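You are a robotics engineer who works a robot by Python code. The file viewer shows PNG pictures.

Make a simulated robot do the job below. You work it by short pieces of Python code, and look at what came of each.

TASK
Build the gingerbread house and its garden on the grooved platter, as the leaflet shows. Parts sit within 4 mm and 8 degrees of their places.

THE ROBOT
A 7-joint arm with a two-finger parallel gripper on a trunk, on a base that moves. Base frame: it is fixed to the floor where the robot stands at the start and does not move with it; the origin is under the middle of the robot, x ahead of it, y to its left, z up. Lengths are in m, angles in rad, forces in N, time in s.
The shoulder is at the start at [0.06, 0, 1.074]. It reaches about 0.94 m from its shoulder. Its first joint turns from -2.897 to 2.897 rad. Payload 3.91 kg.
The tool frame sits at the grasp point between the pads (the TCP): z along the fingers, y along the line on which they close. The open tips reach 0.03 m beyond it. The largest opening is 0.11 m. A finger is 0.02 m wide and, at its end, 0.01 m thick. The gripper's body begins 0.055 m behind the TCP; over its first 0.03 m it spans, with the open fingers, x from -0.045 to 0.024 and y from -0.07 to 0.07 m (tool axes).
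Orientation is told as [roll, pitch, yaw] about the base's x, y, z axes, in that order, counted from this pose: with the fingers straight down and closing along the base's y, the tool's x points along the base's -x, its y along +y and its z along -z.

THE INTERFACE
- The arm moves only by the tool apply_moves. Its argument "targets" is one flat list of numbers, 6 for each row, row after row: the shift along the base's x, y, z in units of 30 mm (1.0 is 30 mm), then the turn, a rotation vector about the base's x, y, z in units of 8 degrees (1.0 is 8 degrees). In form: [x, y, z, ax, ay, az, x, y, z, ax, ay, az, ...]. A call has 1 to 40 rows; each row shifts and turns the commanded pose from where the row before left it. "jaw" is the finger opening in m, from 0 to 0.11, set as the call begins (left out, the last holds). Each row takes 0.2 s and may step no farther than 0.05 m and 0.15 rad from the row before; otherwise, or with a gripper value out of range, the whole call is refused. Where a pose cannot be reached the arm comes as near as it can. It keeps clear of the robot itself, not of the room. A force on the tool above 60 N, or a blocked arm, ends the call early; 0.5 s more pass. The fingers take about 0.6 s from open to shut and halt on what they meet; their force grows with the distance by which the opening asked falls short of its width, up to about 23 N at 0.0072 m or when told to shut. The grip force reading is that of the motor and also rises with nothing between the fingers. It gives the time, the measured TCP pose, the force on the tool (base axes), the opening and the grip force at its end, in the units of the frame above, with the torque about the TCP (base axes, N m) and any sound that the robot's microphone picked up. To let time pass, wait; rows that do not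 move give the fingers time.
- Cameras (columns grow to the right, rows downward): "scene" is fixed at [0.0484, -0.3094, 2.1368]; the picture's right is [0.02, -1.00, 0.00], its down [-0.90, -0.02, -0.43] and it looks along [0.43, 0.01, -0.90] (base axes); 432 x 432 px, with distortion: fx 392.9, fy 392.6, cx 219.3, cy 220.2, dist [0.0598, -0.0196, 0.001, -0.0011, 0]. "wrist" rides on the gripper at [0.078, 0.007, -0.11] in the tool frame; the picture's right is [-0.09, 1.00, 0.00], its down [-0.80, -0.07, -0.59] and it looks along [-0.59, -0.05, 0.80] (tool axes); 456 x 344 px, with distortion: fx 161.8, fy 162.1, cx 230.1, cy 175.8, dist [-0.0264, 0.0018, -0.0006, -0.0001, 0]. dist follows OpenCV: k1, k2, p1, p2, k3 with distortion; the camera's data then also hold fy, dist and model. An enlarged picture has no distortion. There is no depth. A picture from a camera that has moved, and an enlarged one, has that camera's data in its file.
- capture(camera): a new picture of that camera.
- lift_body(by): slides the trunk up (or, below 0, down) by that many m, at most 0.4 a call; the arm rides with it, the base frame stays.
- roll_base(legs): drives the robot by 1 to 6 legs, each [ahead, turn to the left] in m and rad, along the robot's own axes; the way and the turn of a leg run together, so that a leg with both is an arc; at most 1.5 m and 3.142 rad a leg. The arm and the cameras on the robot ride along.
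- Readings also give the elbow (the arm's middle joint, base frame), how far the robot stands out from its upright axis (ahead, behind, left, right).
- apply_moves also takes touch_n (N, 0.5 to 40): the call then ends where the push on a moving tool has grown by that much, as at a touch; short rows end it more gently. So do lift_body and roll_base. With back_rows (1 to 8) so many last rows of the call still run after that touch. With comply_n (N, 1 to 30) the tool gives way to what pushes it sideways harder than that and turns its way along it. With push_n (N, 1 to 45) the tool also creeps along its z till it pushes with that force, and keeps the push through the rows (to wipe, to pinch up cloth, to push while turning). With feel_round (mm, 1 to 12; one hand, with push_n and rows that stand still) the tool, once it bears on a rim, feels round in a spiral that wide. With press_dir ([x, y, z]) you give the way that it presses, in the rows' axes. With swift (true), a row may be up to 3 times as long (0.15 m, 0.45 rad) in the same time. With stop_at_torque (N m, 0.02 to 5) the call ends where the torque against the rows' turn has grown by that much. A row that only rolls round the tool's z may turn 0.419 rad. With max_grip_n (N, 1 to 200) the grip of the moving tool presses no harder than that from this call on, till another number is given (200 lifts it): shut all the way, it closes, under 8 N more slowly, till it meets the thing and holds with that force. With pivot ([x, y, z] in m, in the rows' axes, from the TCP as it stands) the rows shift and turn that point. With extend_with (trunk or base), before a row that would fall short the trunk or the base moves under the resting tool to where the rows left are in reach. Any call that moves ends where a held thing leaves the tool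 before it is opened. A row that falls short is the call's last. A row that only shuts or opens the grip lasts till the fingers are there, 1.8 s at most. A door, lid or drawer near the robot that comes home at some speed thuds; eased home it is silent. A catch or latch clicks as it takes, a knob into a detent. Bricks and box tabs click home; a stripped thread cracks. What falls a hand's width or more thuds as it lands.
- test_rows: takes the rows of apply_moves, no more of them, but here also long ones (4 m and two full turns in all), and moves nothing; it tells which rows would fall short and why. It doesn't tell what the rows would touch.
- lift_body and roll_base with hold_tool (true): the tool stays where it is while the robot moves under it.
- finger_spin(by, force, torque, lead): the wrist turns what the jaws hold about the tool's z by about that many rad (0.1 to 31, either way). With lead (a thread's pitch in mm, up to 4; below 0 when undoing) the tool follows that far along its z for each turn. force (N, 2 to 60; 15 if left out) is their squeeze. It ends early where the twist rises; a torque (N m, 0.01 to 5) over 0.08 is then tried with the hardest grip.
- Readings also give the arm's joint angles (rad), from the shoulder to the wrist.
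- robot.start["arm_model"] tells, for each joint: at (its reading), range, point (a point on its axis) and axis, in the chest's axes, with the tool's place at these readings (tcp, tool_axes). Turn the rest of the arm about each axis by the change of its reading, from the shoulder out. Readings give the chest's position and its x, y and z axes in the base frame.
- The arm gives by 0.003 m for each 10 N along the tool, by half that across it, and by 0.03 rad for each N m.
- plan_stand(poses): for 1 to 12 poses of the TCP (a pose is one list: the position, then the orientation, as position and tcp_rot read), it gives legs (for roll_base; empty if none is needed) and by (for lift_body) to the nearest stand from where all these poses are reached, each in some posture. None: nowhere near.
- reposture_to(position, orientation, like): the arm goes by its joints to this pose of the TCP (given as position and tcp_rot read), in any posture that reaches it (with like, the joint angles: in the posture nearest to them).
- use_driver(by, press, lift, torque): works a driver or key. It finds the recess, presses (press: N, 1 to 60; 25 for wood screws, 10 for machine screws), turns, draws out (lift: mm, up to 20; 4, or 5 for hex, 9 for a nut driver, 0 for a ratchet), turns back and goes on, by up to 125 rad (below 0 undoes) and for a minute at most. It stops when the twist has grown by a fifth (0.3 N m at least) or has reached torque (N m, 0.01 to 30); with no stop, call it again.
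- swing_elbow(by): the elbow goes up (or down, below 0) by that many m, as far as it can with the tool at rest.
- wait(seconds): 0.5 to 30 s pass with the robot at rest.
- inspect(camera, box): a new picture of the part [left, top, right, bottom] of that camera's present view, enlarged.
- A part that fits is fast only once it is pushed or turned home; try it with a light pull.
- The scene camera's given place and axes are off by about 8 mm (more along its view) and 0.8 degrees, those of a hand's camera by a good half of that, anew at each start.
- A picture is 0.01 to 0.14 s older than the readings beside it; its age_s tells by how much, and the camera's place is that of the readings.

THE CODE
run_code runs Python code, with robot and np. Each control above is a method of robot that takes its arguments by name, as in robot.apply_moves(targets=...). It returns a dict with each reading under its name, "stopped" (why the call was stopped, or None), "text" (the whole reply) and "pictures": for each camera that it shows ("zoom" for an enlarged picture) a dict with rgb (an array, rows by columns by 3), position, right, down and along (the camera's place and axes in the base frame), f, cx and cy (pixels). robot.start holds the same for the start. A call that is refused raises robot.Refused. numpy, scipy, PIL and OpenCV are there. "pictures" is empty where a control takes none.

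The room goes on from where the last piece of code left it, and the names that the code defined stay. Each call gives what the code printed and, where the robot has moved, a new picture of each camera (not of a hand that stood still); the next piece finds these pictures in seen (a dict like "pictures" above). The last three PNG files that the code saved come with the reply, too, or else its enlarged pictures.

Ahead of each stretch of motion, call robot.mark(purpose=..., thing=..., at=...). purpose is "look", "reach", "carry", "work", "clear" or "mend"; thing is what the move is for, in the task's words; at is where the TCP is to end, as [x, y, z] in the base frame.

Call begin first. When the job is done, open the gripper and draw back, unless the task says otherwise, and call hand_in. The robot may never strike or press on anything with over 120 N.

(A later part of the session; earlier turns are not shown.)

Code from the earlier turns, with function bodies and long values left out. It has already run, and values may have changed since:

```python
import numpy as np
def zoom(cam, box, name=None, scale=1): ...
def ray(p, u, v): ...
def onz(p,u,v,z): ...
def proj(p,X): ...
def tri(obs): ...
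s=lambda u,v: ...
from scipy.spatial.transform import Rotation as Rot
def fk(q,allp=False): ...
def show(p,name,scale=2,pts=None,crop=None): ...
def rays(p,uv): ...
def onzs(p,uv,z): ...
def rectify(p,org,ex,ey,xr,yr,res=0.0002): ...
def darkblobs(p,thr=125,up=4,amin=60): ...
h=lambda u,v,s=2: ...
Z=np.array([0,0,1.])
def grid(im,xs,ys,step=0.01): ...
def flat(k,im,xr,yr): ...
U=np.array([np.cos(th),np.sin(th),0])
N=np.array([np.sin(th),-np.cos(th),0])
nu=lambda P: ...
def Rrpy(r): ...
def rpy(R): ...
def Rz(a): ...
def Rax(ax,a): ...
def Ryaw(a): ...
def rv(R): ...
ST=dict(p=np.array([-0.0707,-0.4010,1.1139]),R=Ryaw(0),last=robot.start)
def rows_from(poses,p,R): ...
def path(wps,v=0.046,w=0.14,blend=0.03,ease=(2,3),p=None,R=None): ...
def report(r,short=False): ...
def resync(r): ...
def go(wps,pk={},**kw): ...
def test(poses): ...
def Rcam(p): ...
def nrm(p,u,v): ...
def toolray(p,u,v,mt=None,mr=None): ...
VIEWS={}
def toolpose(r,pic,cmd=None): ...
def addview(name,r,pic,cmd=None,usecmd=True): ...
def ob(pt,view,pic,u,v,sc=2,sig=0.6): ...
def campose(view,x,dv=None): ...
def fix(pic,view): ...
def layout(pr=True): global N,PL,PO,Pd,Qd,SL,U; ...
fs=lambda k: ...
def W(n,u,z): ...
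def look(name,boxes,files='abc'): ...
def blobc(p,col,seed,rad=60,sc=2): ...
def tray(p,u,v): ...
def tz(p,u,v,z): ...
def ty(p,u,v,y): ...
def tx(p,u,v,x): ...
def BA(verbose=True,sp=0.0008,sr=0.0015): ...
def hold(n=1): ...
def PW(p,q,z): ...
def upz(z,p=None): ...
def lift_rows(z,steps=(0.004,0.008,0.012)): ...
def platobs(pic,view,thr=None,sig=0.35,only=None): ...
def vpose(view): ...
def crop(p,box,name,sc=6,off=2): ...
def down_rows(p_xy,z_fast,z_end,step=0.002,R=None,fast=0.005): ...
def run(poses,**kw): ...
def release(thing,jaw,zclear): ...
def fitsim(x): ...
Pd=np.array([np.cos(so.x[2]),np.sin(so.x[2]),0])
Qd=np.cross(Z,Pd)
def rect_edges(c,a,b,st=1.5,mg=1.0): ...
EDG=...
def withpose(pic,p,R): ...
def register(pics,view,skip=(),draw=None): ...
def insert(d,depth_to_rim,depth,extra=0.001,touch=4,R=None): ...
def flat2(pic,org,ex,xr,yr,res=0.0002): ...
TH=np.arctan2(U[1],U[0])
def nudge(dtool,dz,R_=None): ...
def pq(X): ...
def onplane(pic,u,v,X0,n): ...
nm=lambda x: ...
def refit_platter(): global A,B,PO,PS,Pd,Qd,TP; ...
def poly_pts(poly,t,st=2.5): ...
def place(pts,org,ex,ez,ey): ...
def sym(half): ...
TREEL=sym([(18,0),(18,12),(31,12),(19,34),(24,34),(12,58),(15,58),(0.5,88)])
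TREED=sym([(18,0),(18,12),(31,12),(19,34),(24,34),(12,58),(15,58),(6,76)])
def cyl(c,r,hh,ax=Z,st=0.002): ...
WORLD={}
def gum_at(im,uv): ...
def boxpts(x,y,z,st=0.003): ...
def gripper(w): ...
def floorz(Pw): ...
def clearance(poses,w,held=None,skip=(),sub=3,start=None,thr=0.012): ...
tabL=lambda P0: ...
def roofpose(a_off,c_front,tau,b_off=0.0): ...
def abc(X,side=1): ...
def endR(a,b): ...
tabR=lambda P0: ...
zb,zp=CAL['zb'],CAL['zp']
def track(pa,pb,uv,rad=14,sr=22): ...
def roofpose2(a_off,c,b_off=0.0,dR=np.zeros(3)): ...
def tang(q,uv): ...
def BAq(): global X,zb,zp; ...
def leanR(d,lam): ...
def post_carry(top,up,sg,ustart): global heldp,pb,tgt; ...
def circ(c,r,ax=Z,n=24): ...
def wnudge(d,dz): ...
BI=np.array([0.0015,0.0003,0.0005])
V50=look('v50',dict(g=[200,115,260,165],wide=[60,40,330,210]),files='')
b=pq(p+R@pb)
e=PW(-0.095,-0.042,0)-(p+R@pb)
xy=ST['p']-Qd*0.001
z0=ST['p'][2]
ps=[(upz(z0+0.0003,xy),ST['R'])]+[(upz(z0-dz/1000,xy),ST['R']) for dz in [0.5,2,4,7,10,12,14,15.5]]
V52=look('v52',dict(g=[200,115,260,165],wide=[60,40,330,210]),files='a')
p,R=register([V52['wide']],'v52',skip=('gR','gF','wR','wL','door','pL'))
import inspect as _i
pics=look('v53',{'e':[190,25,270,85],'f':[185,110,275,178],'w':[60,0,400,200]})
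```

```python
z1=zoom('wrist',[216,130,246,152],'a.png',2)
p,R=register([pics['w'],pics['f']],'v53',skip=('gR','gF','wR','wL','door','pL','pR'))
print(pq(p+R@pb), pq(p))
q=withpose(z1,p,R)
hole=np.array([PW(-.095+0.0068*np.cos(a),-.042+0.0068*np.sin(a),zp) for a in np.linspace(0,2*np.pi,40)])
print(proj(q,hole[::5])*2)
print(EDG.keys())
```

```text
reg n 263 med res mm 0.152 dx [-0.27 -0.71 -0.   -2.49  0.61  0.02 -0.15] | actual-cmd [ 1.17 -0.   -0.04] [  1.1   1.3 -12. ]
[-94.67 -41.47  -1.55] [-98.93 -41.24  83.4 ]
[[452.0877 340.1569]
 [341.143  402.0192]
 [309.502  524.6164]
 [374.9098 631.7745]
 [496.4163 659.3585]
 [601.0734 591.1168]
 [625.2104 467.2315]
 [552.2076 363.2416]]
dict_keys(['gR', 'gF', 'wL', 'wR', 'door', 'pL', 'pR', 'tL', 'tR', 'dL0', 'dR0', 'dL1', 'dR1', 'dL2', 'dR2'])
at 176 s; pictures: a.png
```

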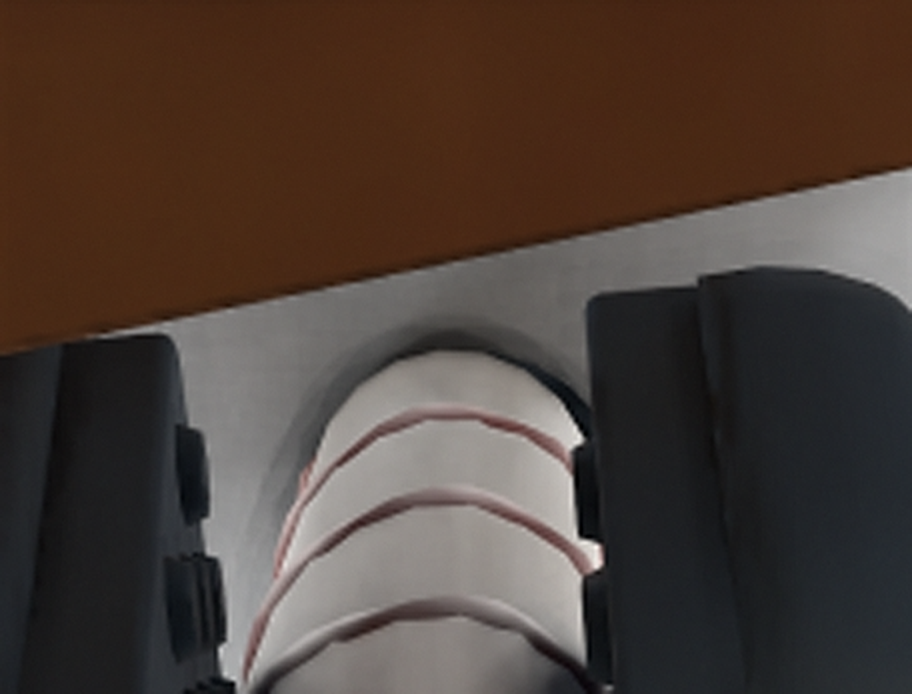

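```python
d=-0.0004*Pd-0.0006*Qd
robot.mark(purpose='mend',thing='candy post',at=list(ST['p']+d+Z*0.0015))
r=run([(ST['p']+Z*0.002+d*0.3,ST['R']),(ST['p']+Z*0.0015+d,ST['R'])])
pics=look('v54',{'z':[216,130,246,152],'f':[185,110,275,178],'w':[60,0,400,200]},'a')
p,R=register([pics['w'],pics['f']],'v54',skip=('gR','gF','wR','wL','door','pL','pR'))
print(pq(p+R@pb), pq(p))
print(EDG['pR'][:3])
```

```text
t 176.5 stop: None | pos [0.6766 0.0442 0.9597] err mm [ 1.1 -1.3 -0.2] rot err mrad [  3.  -1. -11.] F [0.2, -0.2, -0.5] T [0.04, 0.01, -0.02] w 0.0107 22.9
    joint angles: [-0.806, 0.817, 0.227, 1.632, -0.714, 0.754, -1.283] | joints allow a turn about the tool's z of: [5.585, -1.92] | chest position: [0.1429, -0.2617, 1.1606]
read [ 1.1 -1.3 -0.2] [  3.   -0.7 -11.2]
fk [0.7 0.5 0.1] [  4.3   0.2 -12.7]
cam [ 1.9  1.1 -0.3] [  5.    0.7 -13.4]
cmd [0. 0. 0.] [0. 0. 0.]
reg n 261 med res mm 0.146 dx [-0.14 -0.31  0.16 -2.99  0.41  0.41 -0.17] | actual-cmd [ 1.07 -0.2   0.02] [  1.1   0.5 -12. ]
[-94.98 -42.25   0.01] [-99.3  -42.05  84.95]
[(np.float64(-88.55), np.float64(-42.0), np.float64(1.0), np.float64(0.0)), (np.float64(-88.71171496642724), np.float64(-40.56473997598177), np.float64(0.9749279121818236), np.float64(0.2225209339563144)), (np.float64(-89.1887508020294), np.float64(-39.20144988269175), np.float64(0.9009688679024191), np.float64(0.4338837391175581))]
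at 176 s; pictures: scene, wrist, a.png
```

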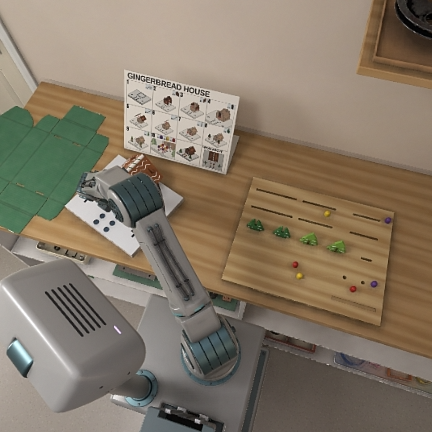

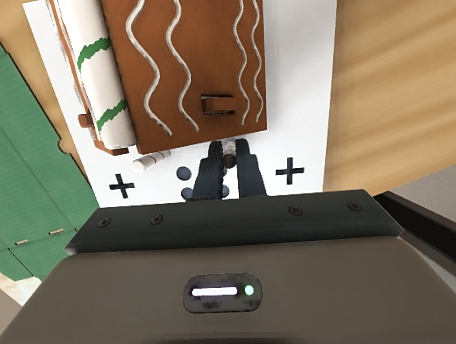

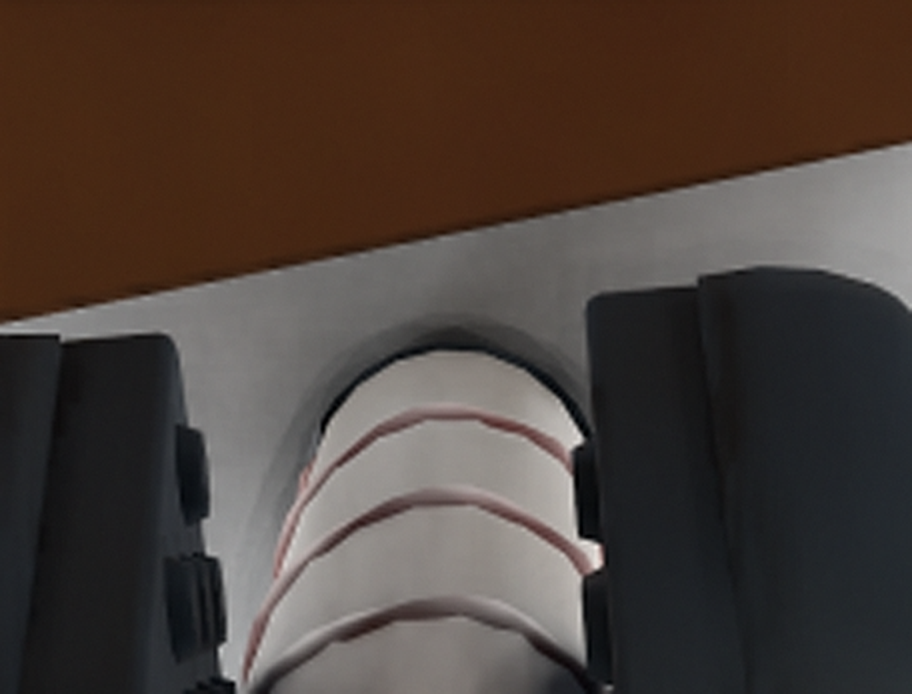

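```python
robot.mark(purpose='carry',thing='candy post',at=list(upz(0.9425)))
r=insert(np.zeros(3),0.001,0.016,extra=0.002,touch=4)
pics=look('v55',{'z':[216,130,246,152],'f':[185,110,275,178],'w':[60,0,400,200]},'ab')
p,R=register([pics['w'],pics['f']],'v55',skip=('gR','gF','wR','wL','door','pL','pR'))
print(pq(p+R@pb), pq(p))
```

```text
t 178.8 stop: stopped in row 8: the force on the tool changed by as much as was asked; the commanded pose now lies on the row's line, as far along as the tool got | pos [0.677  0.045  0.9427] err mm [ 1.5 -0.5 -0.2] rot err mrad [  1.   0. -12.] F [-0.5, -0.9, 1.6] T [-0.01, 0.02, 0.01] w 0.0107 23.0
read [ 1.5 -0.5 -0.2] [  1.4   0.4 -11.8]
fk [1.8 0.  0.5] [  1.7  -0.8 -13. ]
cam [ 2.5  1.  -0.2] [  2.9   1.6 -11. ]
cmd [0. 0. 0.] [0. 0. 0.]
reg n 252 med res mm 0.128 dx [-0.67  0.14  0.01 -0.4   0.47 -0.2  -0.18] | actual-cmd [1.24 0.33 0.03] [  1.6   0.9 -12.2]
[-95.19 -41.71 -16.98] [-99.46 -41.53  67.96]
at 179 s; pictures: scene, wrist, a.png, b.png
```

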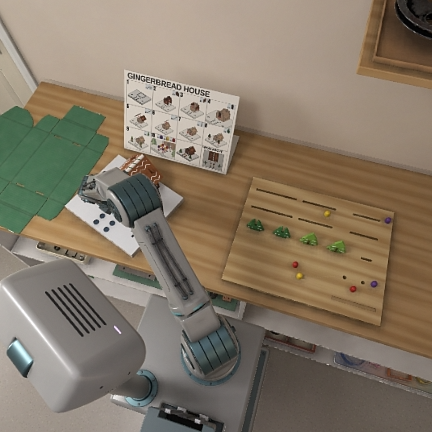

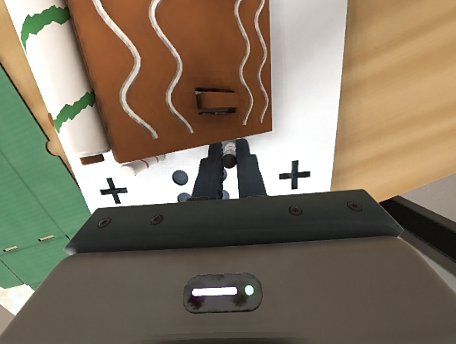

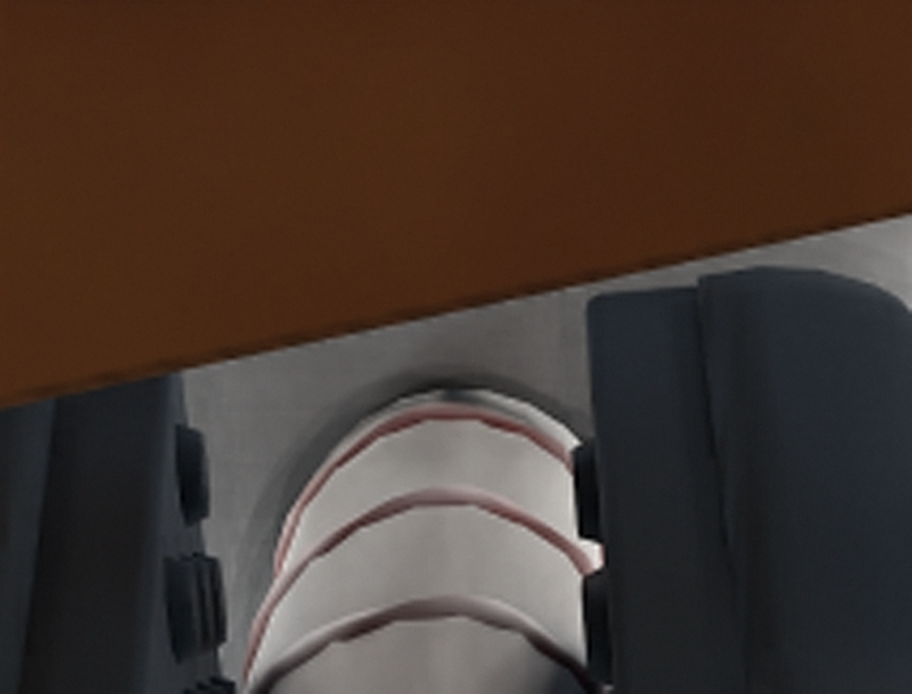

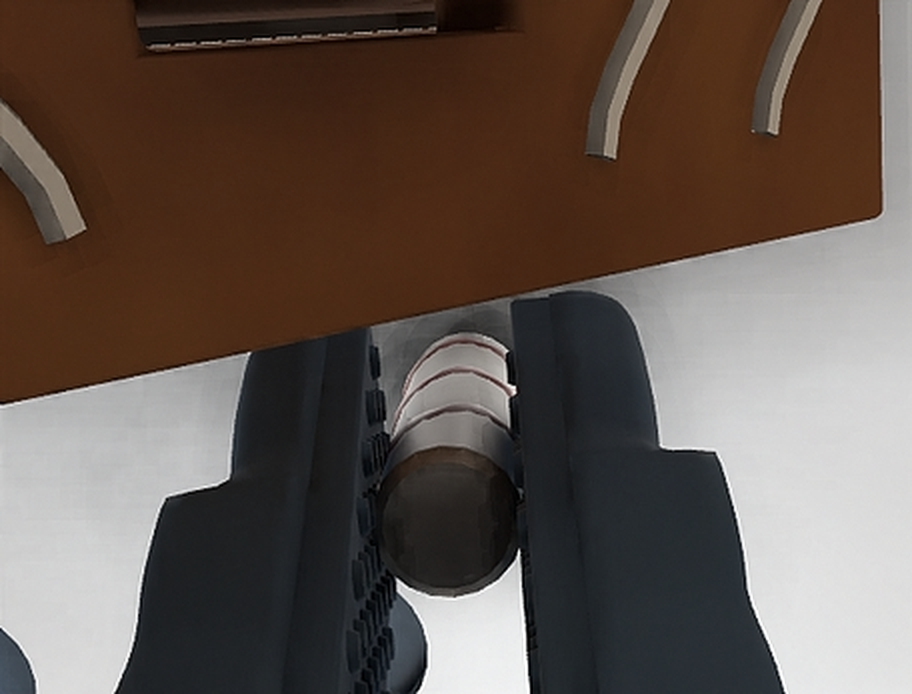

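```python
WORLD['postR']=cyl(PW(-.095,-.042,zp),0.006,0.0645)
print(np.round(leanR(-U,0)-Ryaw(TH),4).max())
LAM=np.radians(12)
RDp=leanR(-U,-LAM); RDq=leanR(-Qd,-LAM)
for k in ['D1','D2','L1','L2']:
    a=WORLD[k]; print(k,(a@N).mean(),((a@U).min()+(a@U).max())/2,a[:,2].max()-zb)
# grasp: pad centre line passes tree centre at 42 mm over the board
cD1=W(0.7248,-0.232,zb+0.042); gD1=cD1-RDp[:,2]*0.016
print('grasp',nu(gD1),gD1[2]-zb)
p0=ST['p'].copy(); R0=ST['R'].copy()
p1=p0-R0[:,2]*0.055
hov=gD1-RDp[:,2]*0.075
wps=[(p1,R0),(p1-Pd*0.02-Qd*0.05+Z*0.025,R0),(W(0.66,-0.10,1.02),RDp),(hov,RDp)]
P_=path(wps,v=0.046)
clearance(P_,0.026)
t=test(P_); print(t['text'][:400])
# reach of the left cross
gL=PW(-.135,.115,zp+0.042-0.0055)-RDq[:,2]*0.016
t=robot.test_rows(targets=rows_from([(upz(1.05),R0),(gL+Z*0.08,RDq),(gL,RDq)],ST['p'],ST['R'])); print(t['text'][:600])
```

```text
0.0005
D1 0.7248130200009862 -0.23195931375402679 0.0762485763884242
D2 0.7248183527253838 -0.32695931360435343 0.0762485763884242
L1 0.7248236820520114 -0.42195931345467996 0.0882485763884242
L2 0.7248290147764089 -0.5169593133050066 0.0882485763884242
grasp [ 0.7248 -0.2353  0.9228] 0.057650361611740975
rows 19 | clearance mm (row): fing-postR 5.5 (1), body-roofR 20.8 (0)
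every row is in reach
every row is in reach
every row is in reach
at 179 s; pictures: scene, wrist
```

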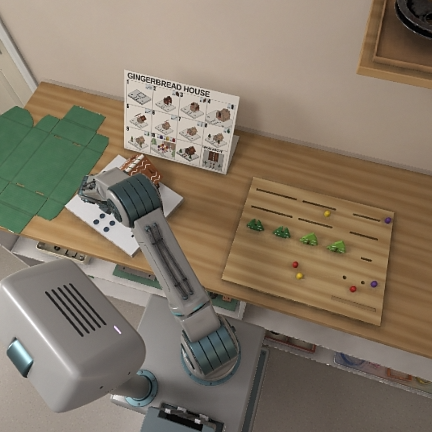

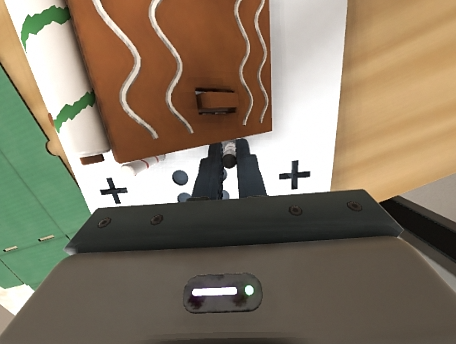

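```python
hov=gD1-RDp[:,2]*0.06
wps=[(p1,R0),(p1-Pd*0.02-Qd*0.05+Z*0.025,R0),(W(0.68,-0.12,1.02),RDp),(hov-RDp[:,2]*0.022,RDp),(hov,RDp)]
P_=path(wps,v=0.046,blend=0.02)
b=clearance(P_,0.026)
assert min(v[0] for k,v in b.items() if k[1]!='postR')>0.008
release('candy post',0.026,p1[2])
robot.mark(purpose='reach',thing='dark tree',at=list(gD1))
r=run(P_)
pics=look('v56',{'f':[185,90,275,158],'w':[110,0,350,180]},'ab')
zoom('scene',[84,150,156,222],'c.png',2);
```

```text
rows 18 | clearance mm (row): fing-postR 6.0 (1), fing-D1 14.8 (17), body-roofR 20.9 (0)
t 179.3 stop: None | pos [0.6757 0.0455 0.9428] err mm [ 0.2  0.  -0.1] rot err mrad [  1.   0. -12.] F [0.3, -0.2, 0.1] T [-0.03, 0.0, -0.02] w 0.0256 0.1
    mean force: [-0.12, -0.02, 0.46] | joint angles: [-0.815, 0.848, 0.213, 1.628, -0.73, 0.73, -1.264] | joints allow a turn about the tool's z of: [5.585, -1.92] | chest position: [0.1429, -0.2617, 1.1605]
t 183.4 stop: None | pos [ 0.6361 -0.4297  0.9815] err mm [ 0.6 -2.1  0. ] rot err mrad [  1.   1. -11.] F [0.0, -0.1, -0.3] T [0.01, 0.0, 0.05] w 0.0256 0.1
    joint angles: [0.421, 0.613, 0.319, 1.977, 0.049, 0.606, -1.754] | joints allow a turn about the tool's z of: [5.585, -2.269] | chest position: [0.1429, -0.2619, 1.1609]
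read [ 0.6 -2.1  0. ] [  0.8   0.8 -10.7]
fk [ 0.1 -1.   0.7] [-360.3 -845.2 2358.5]
cam [ 0.9 -1.4  0.8] [ 2.5 -2.1 -8.1]
cmd [0. 0. 0.] [0. 0. 0.]
at 183 s; pictures: scene, wrist, a.png, b.png, c.png
```

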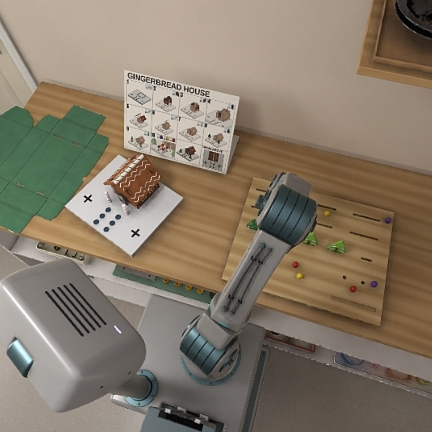

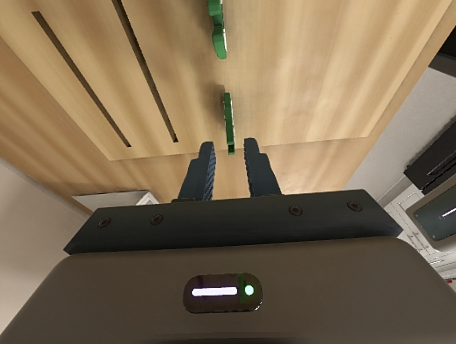

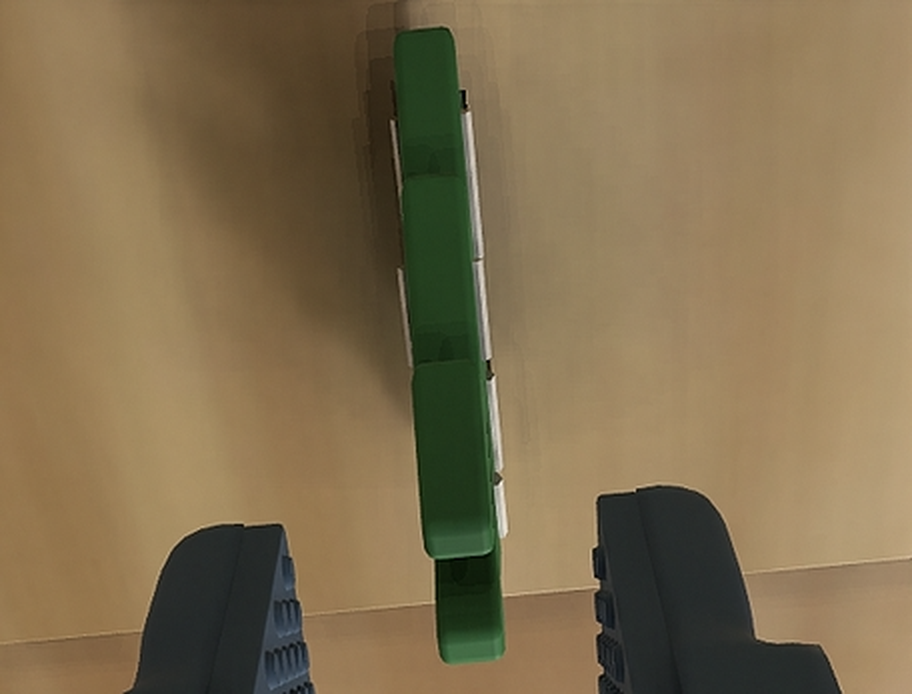

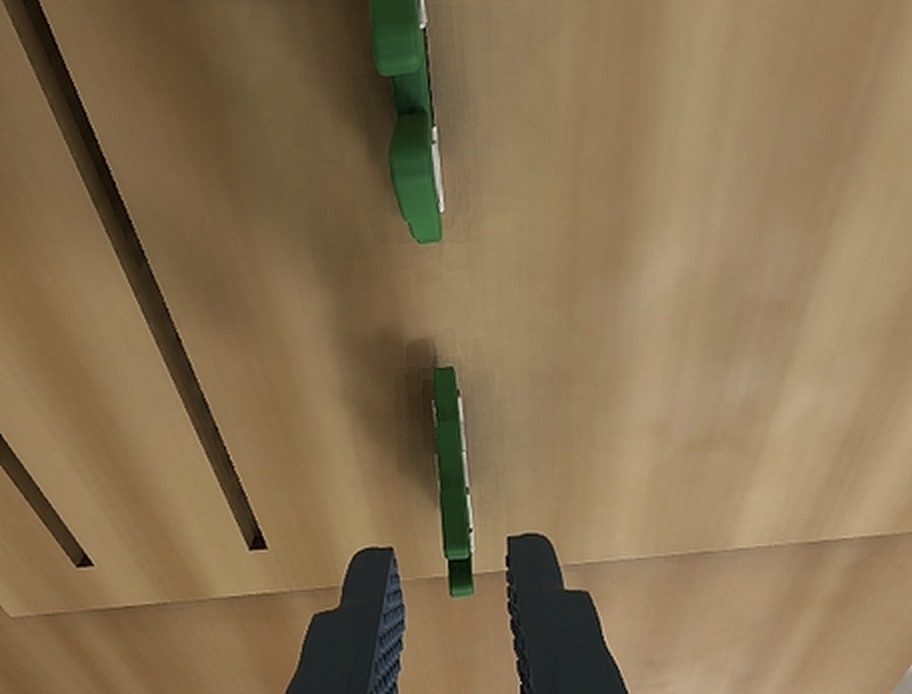

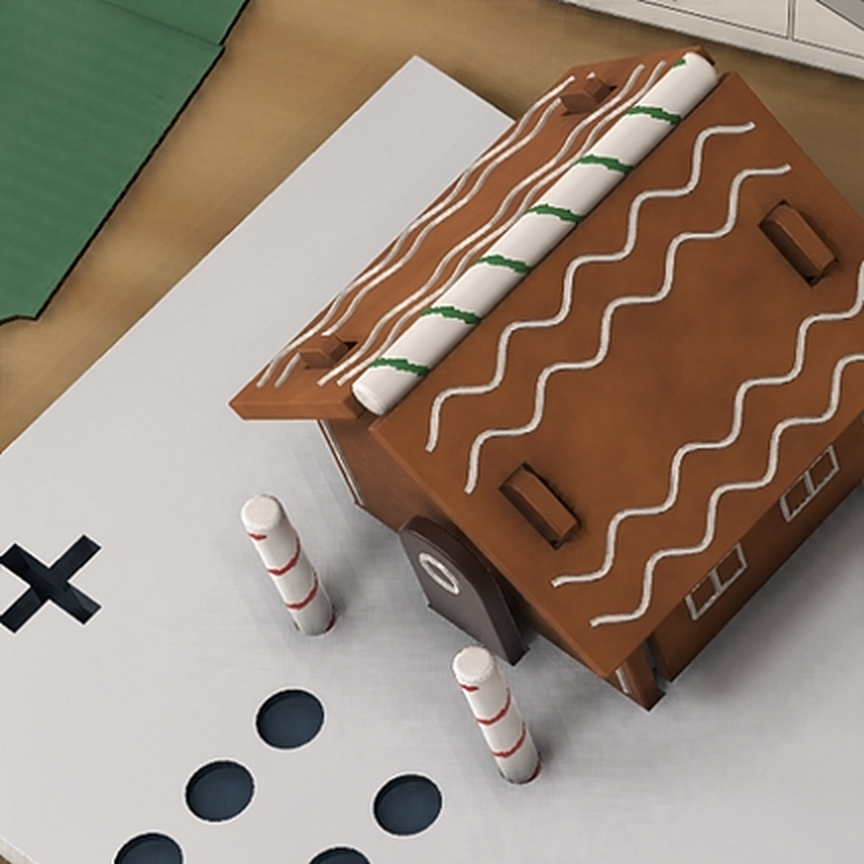

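```python
R0=np.array(robot.start['arm_model']['tool_axes']).T
R0=Rot.from_matrix(R0).as_matrix()
addview('v56',ST['last'],pics['full'],(ST['p'].copy(),ST['R'].copy()),False)
for k,v in VIEWS['v56']['all'].items(): print(k,np.round((v[0]-ST['p'])*1000,1),np.round(rv(v[1]@ST['R'].T)*1000,1))
V=VIEWS['v56']; q=withpose(pics['f'],V['p'],V['R'])
pts=[]
for x,z in TREED:
    for y in (-3.4,3.4): pts.append(W(0.7248+y/1000,-0.232+x/1000,zb+z/1000))
show(pics['f'],'a.png',2,proj(q,np.array(pts)))
for nm,(u,v),z in [('tip12L',(396,32),.012),('tip12R',(454,30),.012),('34L',(402,178),.034),('34R',(469,174),.034),('58L',(413,366),.058),('58R',(484,362),.058),('topL',(425,556),.076),('topR',(493,553),.076),('top2L',(440,660),.076),('top2R',(504,657),.076)]:
    X=onz(q,*h(u,v),zb+z); print(nm,np.round(np.array(nu(X))*1000,1), np.round(V['R'].T@(X-V['p'])*1000,1))
z2=zoom('wrist',[190,0,250,66],'b.png',2)
```

```text
read [ 0.6 -2.1  0. ] [  0.8   0.8 -10.7]
fk [ 0.1 -1.   0.7] [  1.6  -1.  -10.8]
cam [ 0.9 -1.4  0.8] [ 2.5 -2.1 -8.1]
cmd [0. 0. 0.] [0. 0. 0.]
tip12L [ 727.9 -263.1  877.1] [35.6 -2.3 99.6]
tip12R [ 721.5 -262.6  877.1] [35.2  4.1 99.6]
34L [ 728.1 -257.1  899.1] [25.2 -2.4 79.3]
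34R [ 721.  -256.8  899.1] [24.9  4.6 79.4]
58L [ 728.  -249.7  923.1] [12.9 -2.3 57.4]
58R [ 721.  -249.3  923.1] [12.6  4.7 57.5]
topL [ 728.1 -240.2  941.1] [-0.1 -2.3 41.8]
topR [ 721.6 -239.8  941.1] [-0.5  4.2 41.9]
top2L [ 728.1 -226.9  941.1] [-13.2  -2.2  44.6]
top2R [ 721.6 -226.5  941.1] [-13.5   4.4  44.6]
at 183 s; pictures: a.png, b.png
```

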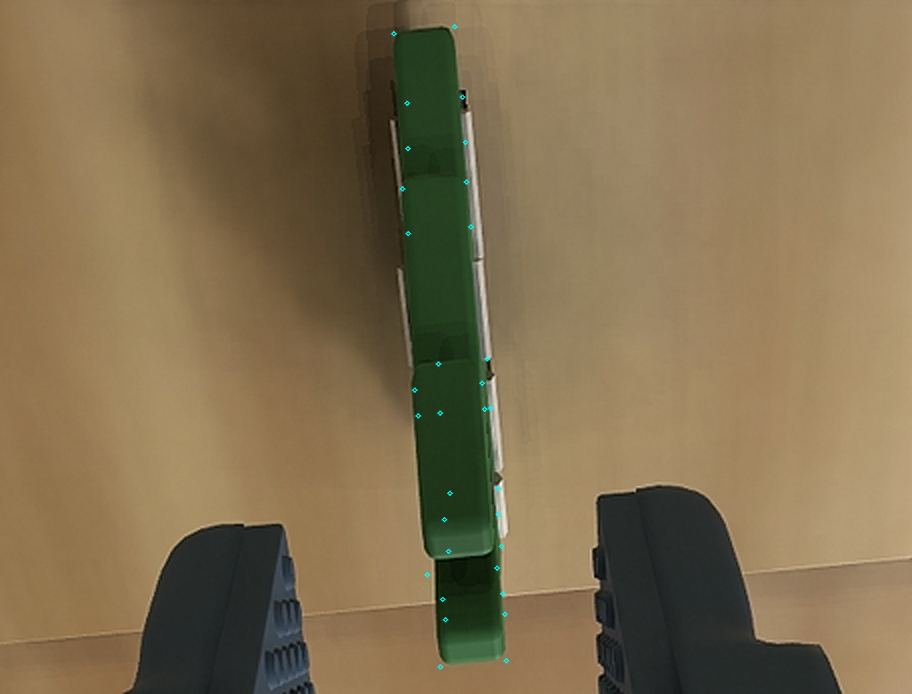

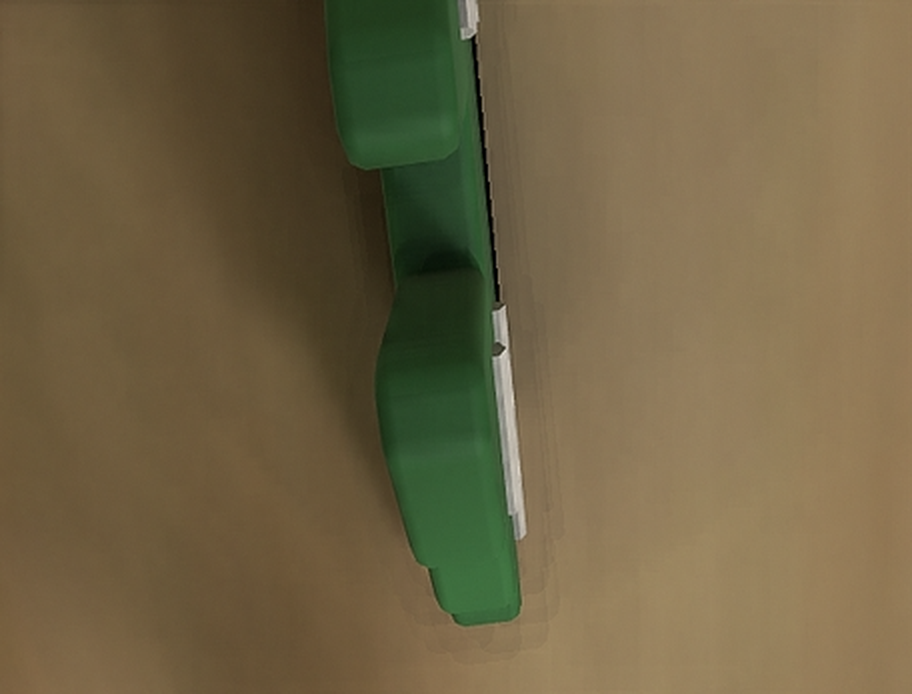

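```python
g=gD1+RDp[:,1]*0.0007
P_=path([(g,RDp)],v=0.03,ease=(1,2))
r=run(P_)
pics=look('v57',{'f':[185,90,275,158]},'a')
V=VIEWS['v57']; q=withpose(pics['f'],V['p'],V['R'])
# tree centre line in the tool frame, from the green blob's edges
def greenrows(pic,rows):
    im=pic['rgb'].astype(float); gsc=im[...,1]-np.maximum(im[...,0],im[...,2]); out=[]
    for v in rows:
        m=np.where(gsc[v]>10)[0]
        out.append((v,m.min()-.5,m.max()+.5) if len(m) else None)
    return out
print(greenrows(pics['f'],range(0,340,20)))
pts=[W(0.7246+y/1000,-0.233+x/1000,zb+z/1000) for x,z in TREED for y in (-3.4,3.4)]
show(pics['f'],'a.png',2,proj(q,np.array(pts)))
```

```text
t 184.6 stop: None | pos [ 0.6384 -0.417   0.9226] err mm [ 0.3 -1.6 -0.2] rot err mrad [  1.  -0. -11.] F [0.5, -0.4, -0.8] T [-0.02, -0.01, 0.02] w 0.0256 0.0
    joint angles: [0.377, 0.738, 0.297, 1.981, 0.023, 0.475, -1.731] | joints allow a turn about the tool's z of: [5.76, -2.269] | chest position: [0.1428, -0.2618, 1.1609]
read [ 0.3 -1.6 -0.2] [  0.5  -0.1 -10.9]
fk [ 0.4 -0.7  0.7] [  1.2   0.  -10.5]
cam [ 1.9 -2.   0.6] [  1.5  -2.6 -12. ]
cmd [0. 0. 0.] [0. 0. 0.]
[None, None, None, None, None, (100, np.float64(187.5), np.float64(229.5)), (120, np.float64(189.5), np.float64(232.5)), (140, np.float64(190.5), np.float64(232.5)), (160, np.float64(191.5), np.float64(234.5)), (180, np.float64(193.5), np.float64(236.5)), (200, np.float64(192.5), np.float64(238.5)), (220, np.float64(193.5), np.float64(240.5)), (240, np.float64(194.5), np.float64(245.5)), (260, np.float64(195.5), np.float64(242.5)), (280, np.float64(197.5), np.float64(243.5)), (300, np.float64(199.5), np.float64(245.5)), (320, np.float64(200.5), np.float64(300.5))]
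at 185 s; pictures: scene, wrist, a.png
```

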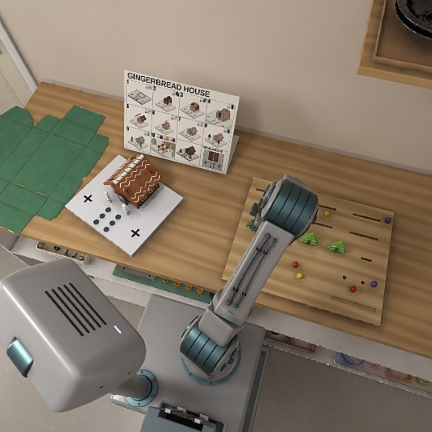

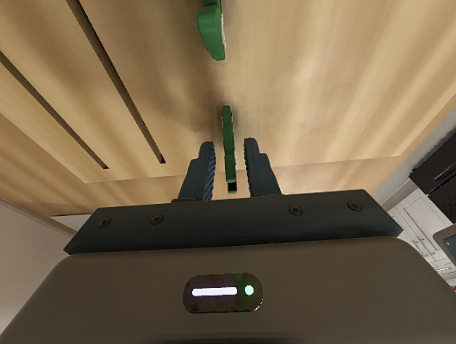

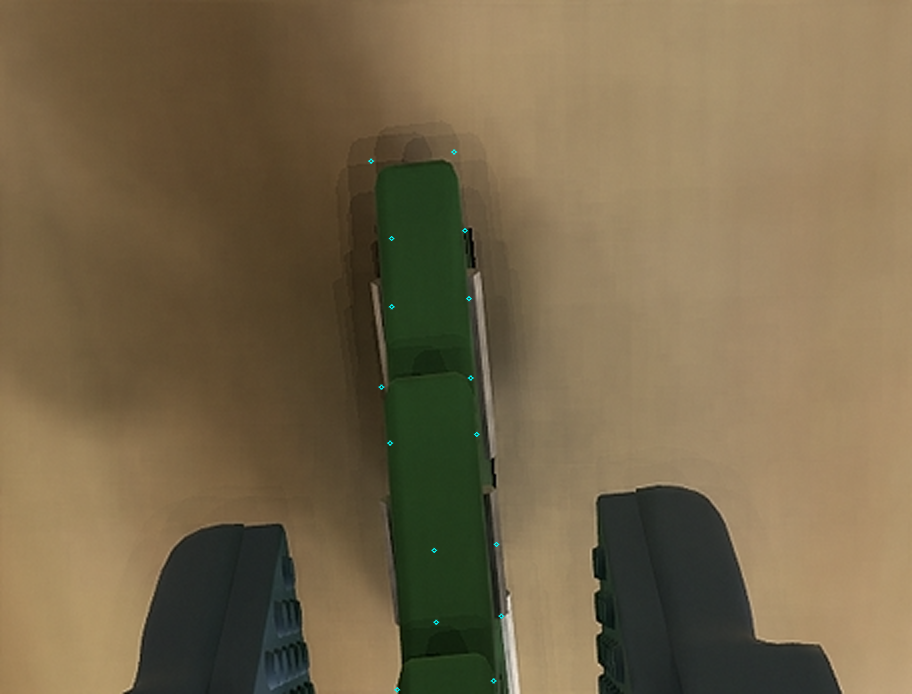

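```python
pic57=pics
r=run(hold(1),jaw=0.0)
pics=look('v58',{'f':[195,95,265,148],'g':[195,140,265,193],'w':[110,0,350,180]},'ab')
pic58=pics
```

```text
t 185.1 stop: None | pos [ 0.6382 -0.4169  0.9223] err mm [ 0.1 -1.5 -0.5] rot err mrad [  1.   1. -11.] F [-0.9, 0.1, -0.7] T [0.0, 0.07, 0.03] w 0.0066 22.7
    mean force: [-0.9, 0.29, 0.07] | joint angles: [0.377, 0.738, 0.297, 1.981, 0.023, 0.475, -1.731] | joints allow a turn about the tool's z of: [5.76, -2.269] | chest position: [0.1429, -0.2619, 1.1609]
read [ 0.1 -1.5 -0.5] [  0.8   0.8 -10.7]
fk [ 0.4 -0.8  0.7] [  1.4   0.1 -10.5]
cam [ 1.6 -2.   0.3] [  1.8  -1.2 -11.7]
cmd [0. 0. 0.] [0. 0. 0.]
at 185 s; pictures: scene, wrist, a.png, b.png
```

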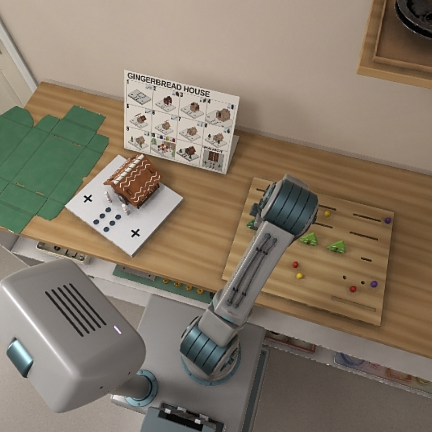

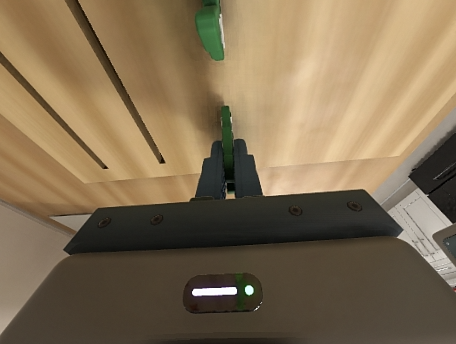

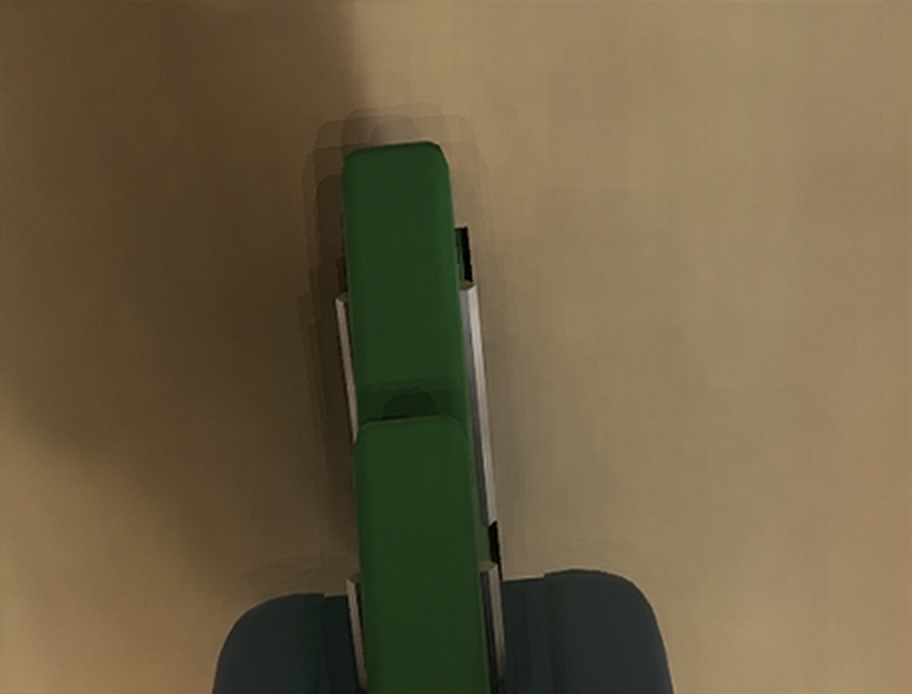

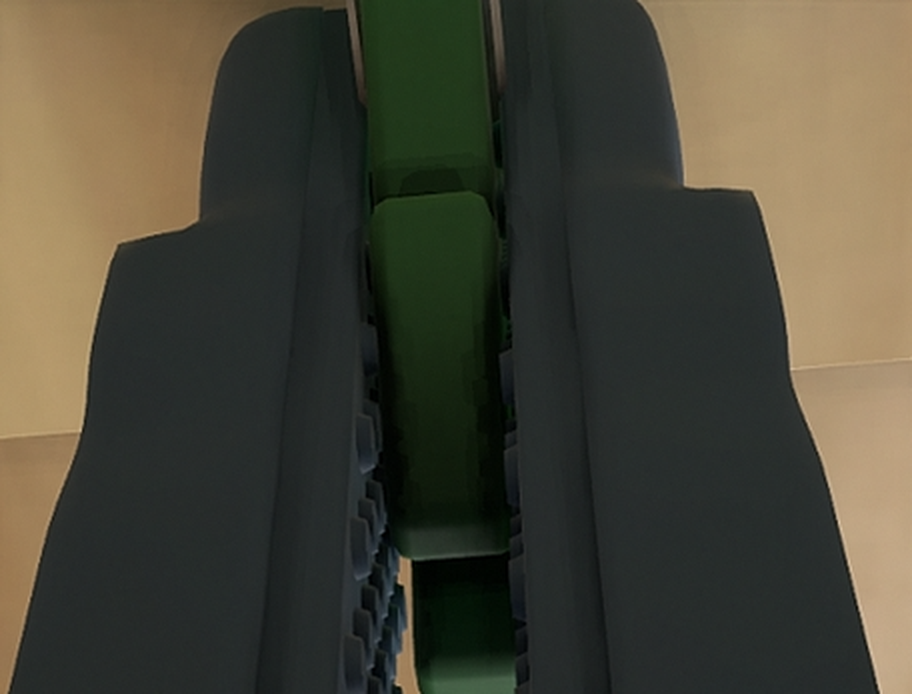

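```python
zf=zoom('wrist',[220,104,240,119],'a.png',2)
V=VIEWS['v58']; q=withpose(pic58['f'],V['p'],V['R']); qg=withpose(pic58['g'],V['p'],V['R'])
for nm,qq,(u,v),z in [('slotend',q,(468,227),0),('tipL',q,(345,149),.012),('tipR',q,(445,141),.012),('34L',q,(356,424),.034),('34R',q,(466,416),.034),('58L',qg,(372,200),.058),('58R',qg,(494,190),.058),('topL',qg,(400,560),.076),('topR',qg,(510,553),.076)]:
    X=onz(qq,*h(u,v),zb+z); print(nm,np.round(np.array(nu(X))*1000,1), np.round(V['R'].T@(X-V['p'])*1000,1))
```

```text
slotend [ 720.9 -251.2  865.1] [26.5  4.1 53.4]
tipL [ 728.  -263.4  877.1] [35.9 -3.1 39.2]
tipR [ 721.6 -263.2  877.1] [35.8  3.2 39.2]
34L [ 728.  -257.5  899.1] [25.5 -3.1 18.9]
34R [ 721.5 -257.3  899.1] [25.3  3.4 18.9]
58L [ 727.9 -250.7  923.1] [13.8 -2.9 -3.1]
58R [ 721.4 -250.6  923.1] [13.7  3.6 -3.1]
topL [ 727.6 -242.3  941.1] [  1.9  -2.5 -19. ]
topR [ 722.  -242.2  941.1] [  1.8   3.1 -19. ]
at 185 s; pictures: a.png
```

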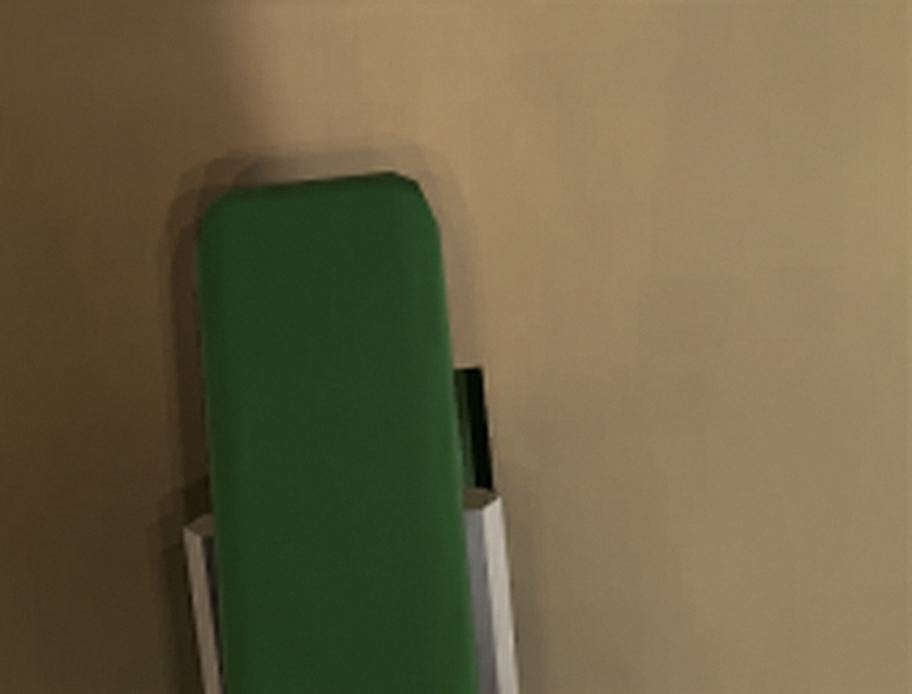

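```python
V=VIEWS['v58']
org=W(0.7248,-0.2325,zb-0.0105); ft=V['R'].T@(org-V['p']); ft[1]=0.0002
ex_t=V['R'].T@(-U); ez_t=V['R'].T@Z; ex_t[1]=0; ez_t[1]=0
print(ft,ex_t,ez_t)
TD=[(x,(z+10.5 if z>0 else 0)) for x,z in TREED]; TL=[(x,(z+10.5 if z>0 else 0)) for x,z in TREEL]
held=place(poly_pts(TD,6.8),ft,ex_t,ez_t,np.array([0,1.,0]))
WORLD.pop('D1',None)
RDq2=Rz(0.011)@RDq
print(BI)
tgt=PW(-.135,.115,zp+0.005)-RDq@ft-BI
pa=ST['p'].copy()
first=lift_rows(0,(0.004,0.008))
def zt(hb): return zp+hb-(RDq@ft)[2]
wps=[(upz(pa[2]+0.05,pa),RDp),(W(0.665,-0.12,zt(0.06)),RDp),(PW(-.175,-0.06,zt(0.06)),Rz(0.1)@RDq2),(PW(-.172,0.06,zt(0.055)),RDq2),(tgt+Z*0.035,RDq2),(tgt,RDq2)]
P_=first+path(wps,v=0.046,blend=0.025,ease=(1,3),p=first[-1][0],R=first[-1][1])
b=clearance(P_[2:],0.0066,held=held,start=P_[1])
t=test(P_); print(t['text'][:400])
```

```text
[0.0104 0.0002 0.0676] [ 0.9778  0.     -0.2092] [-0.2092  0.     -0.9779]
[0.0015 0.0003 0.0005]
rows 19 | clearance mm (row): held-floor 4.5 (18)
every row is in reach
every row is in reach
at 185 s; pictures: scene, wrist
```

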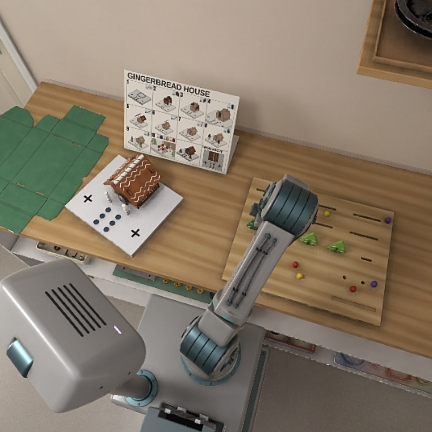

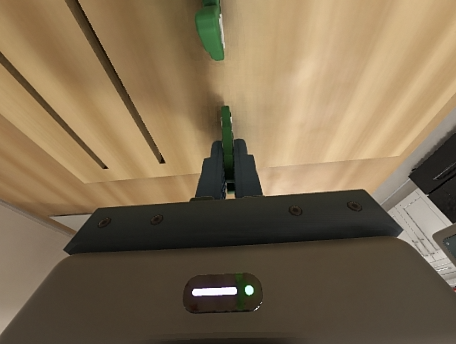

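```python
robot.mark(purpose='carry',thing='dark tree',at=list(tgt-Z*0.021))
r=run(P_)
pics=look('v59',{'f':[195,85,265,138],'w':[60,0,400,200],'m':[140,0,320,135]},'ab')
SK=('gR','gF','wR','wL','door','pL','pR')
p,R=register([pics['w'],pics['m'],pics['f']],'v59',skip=SK,draw='c.png')
print('foot',pq(p+R@ft),'ends',pq(p+R@(ft+0.018*ex_t)),pq(p+R@(ft-0.018*ex_t)),'top',pq(p+R@(ft+0.08*ez_t)))
```

```text
t 189.7 stop: None | pos [0.7339 0.1873 0.9463] err mm [ 0.4 -3.6 -1.5] rot err mrad [  5.  -0. -10.] F [-0.6, 0.6, 0.4] T [0.0, -0.01, 0.02] w 0.0066 22.7
    joint angles: [-0.955, 1.08, 0.017, 1.066, 0.063, 0.791, -0.304] | joints allow a turn about the tool's z of: [3.665, -3.142] | chest position: [0.143, -0.2616, 1.1604]
read [ 0.4 -3.6 -1.5] [ 5.4 -0.2 -9.6]
fk [ 1.  -1.2 -0.8] [ 5.9  1.3 -8.7]
cam [ 1.3 -0.9 -1.4] [ 7.  -0.8 -6.8]
cmd [0. 0. 0.] [0. 0. 0.]
reg n 270 med res mm 0.067 dx [ 0.16  0.02  0.2  -0.12  0.1  -1.11 -0.22] | actual-cmd [ 1.06 -1.89 -1.03] [ 6.   0.2 -9.5]
foot [-134.36  113.28    3.49] ends [-134.33   95.28    3.43] [-134.39  131.28    3.56] top [-134.07  113.     83.49]
at 190 s; pictures: scene, wrist, a.png, b.png, c.png
```

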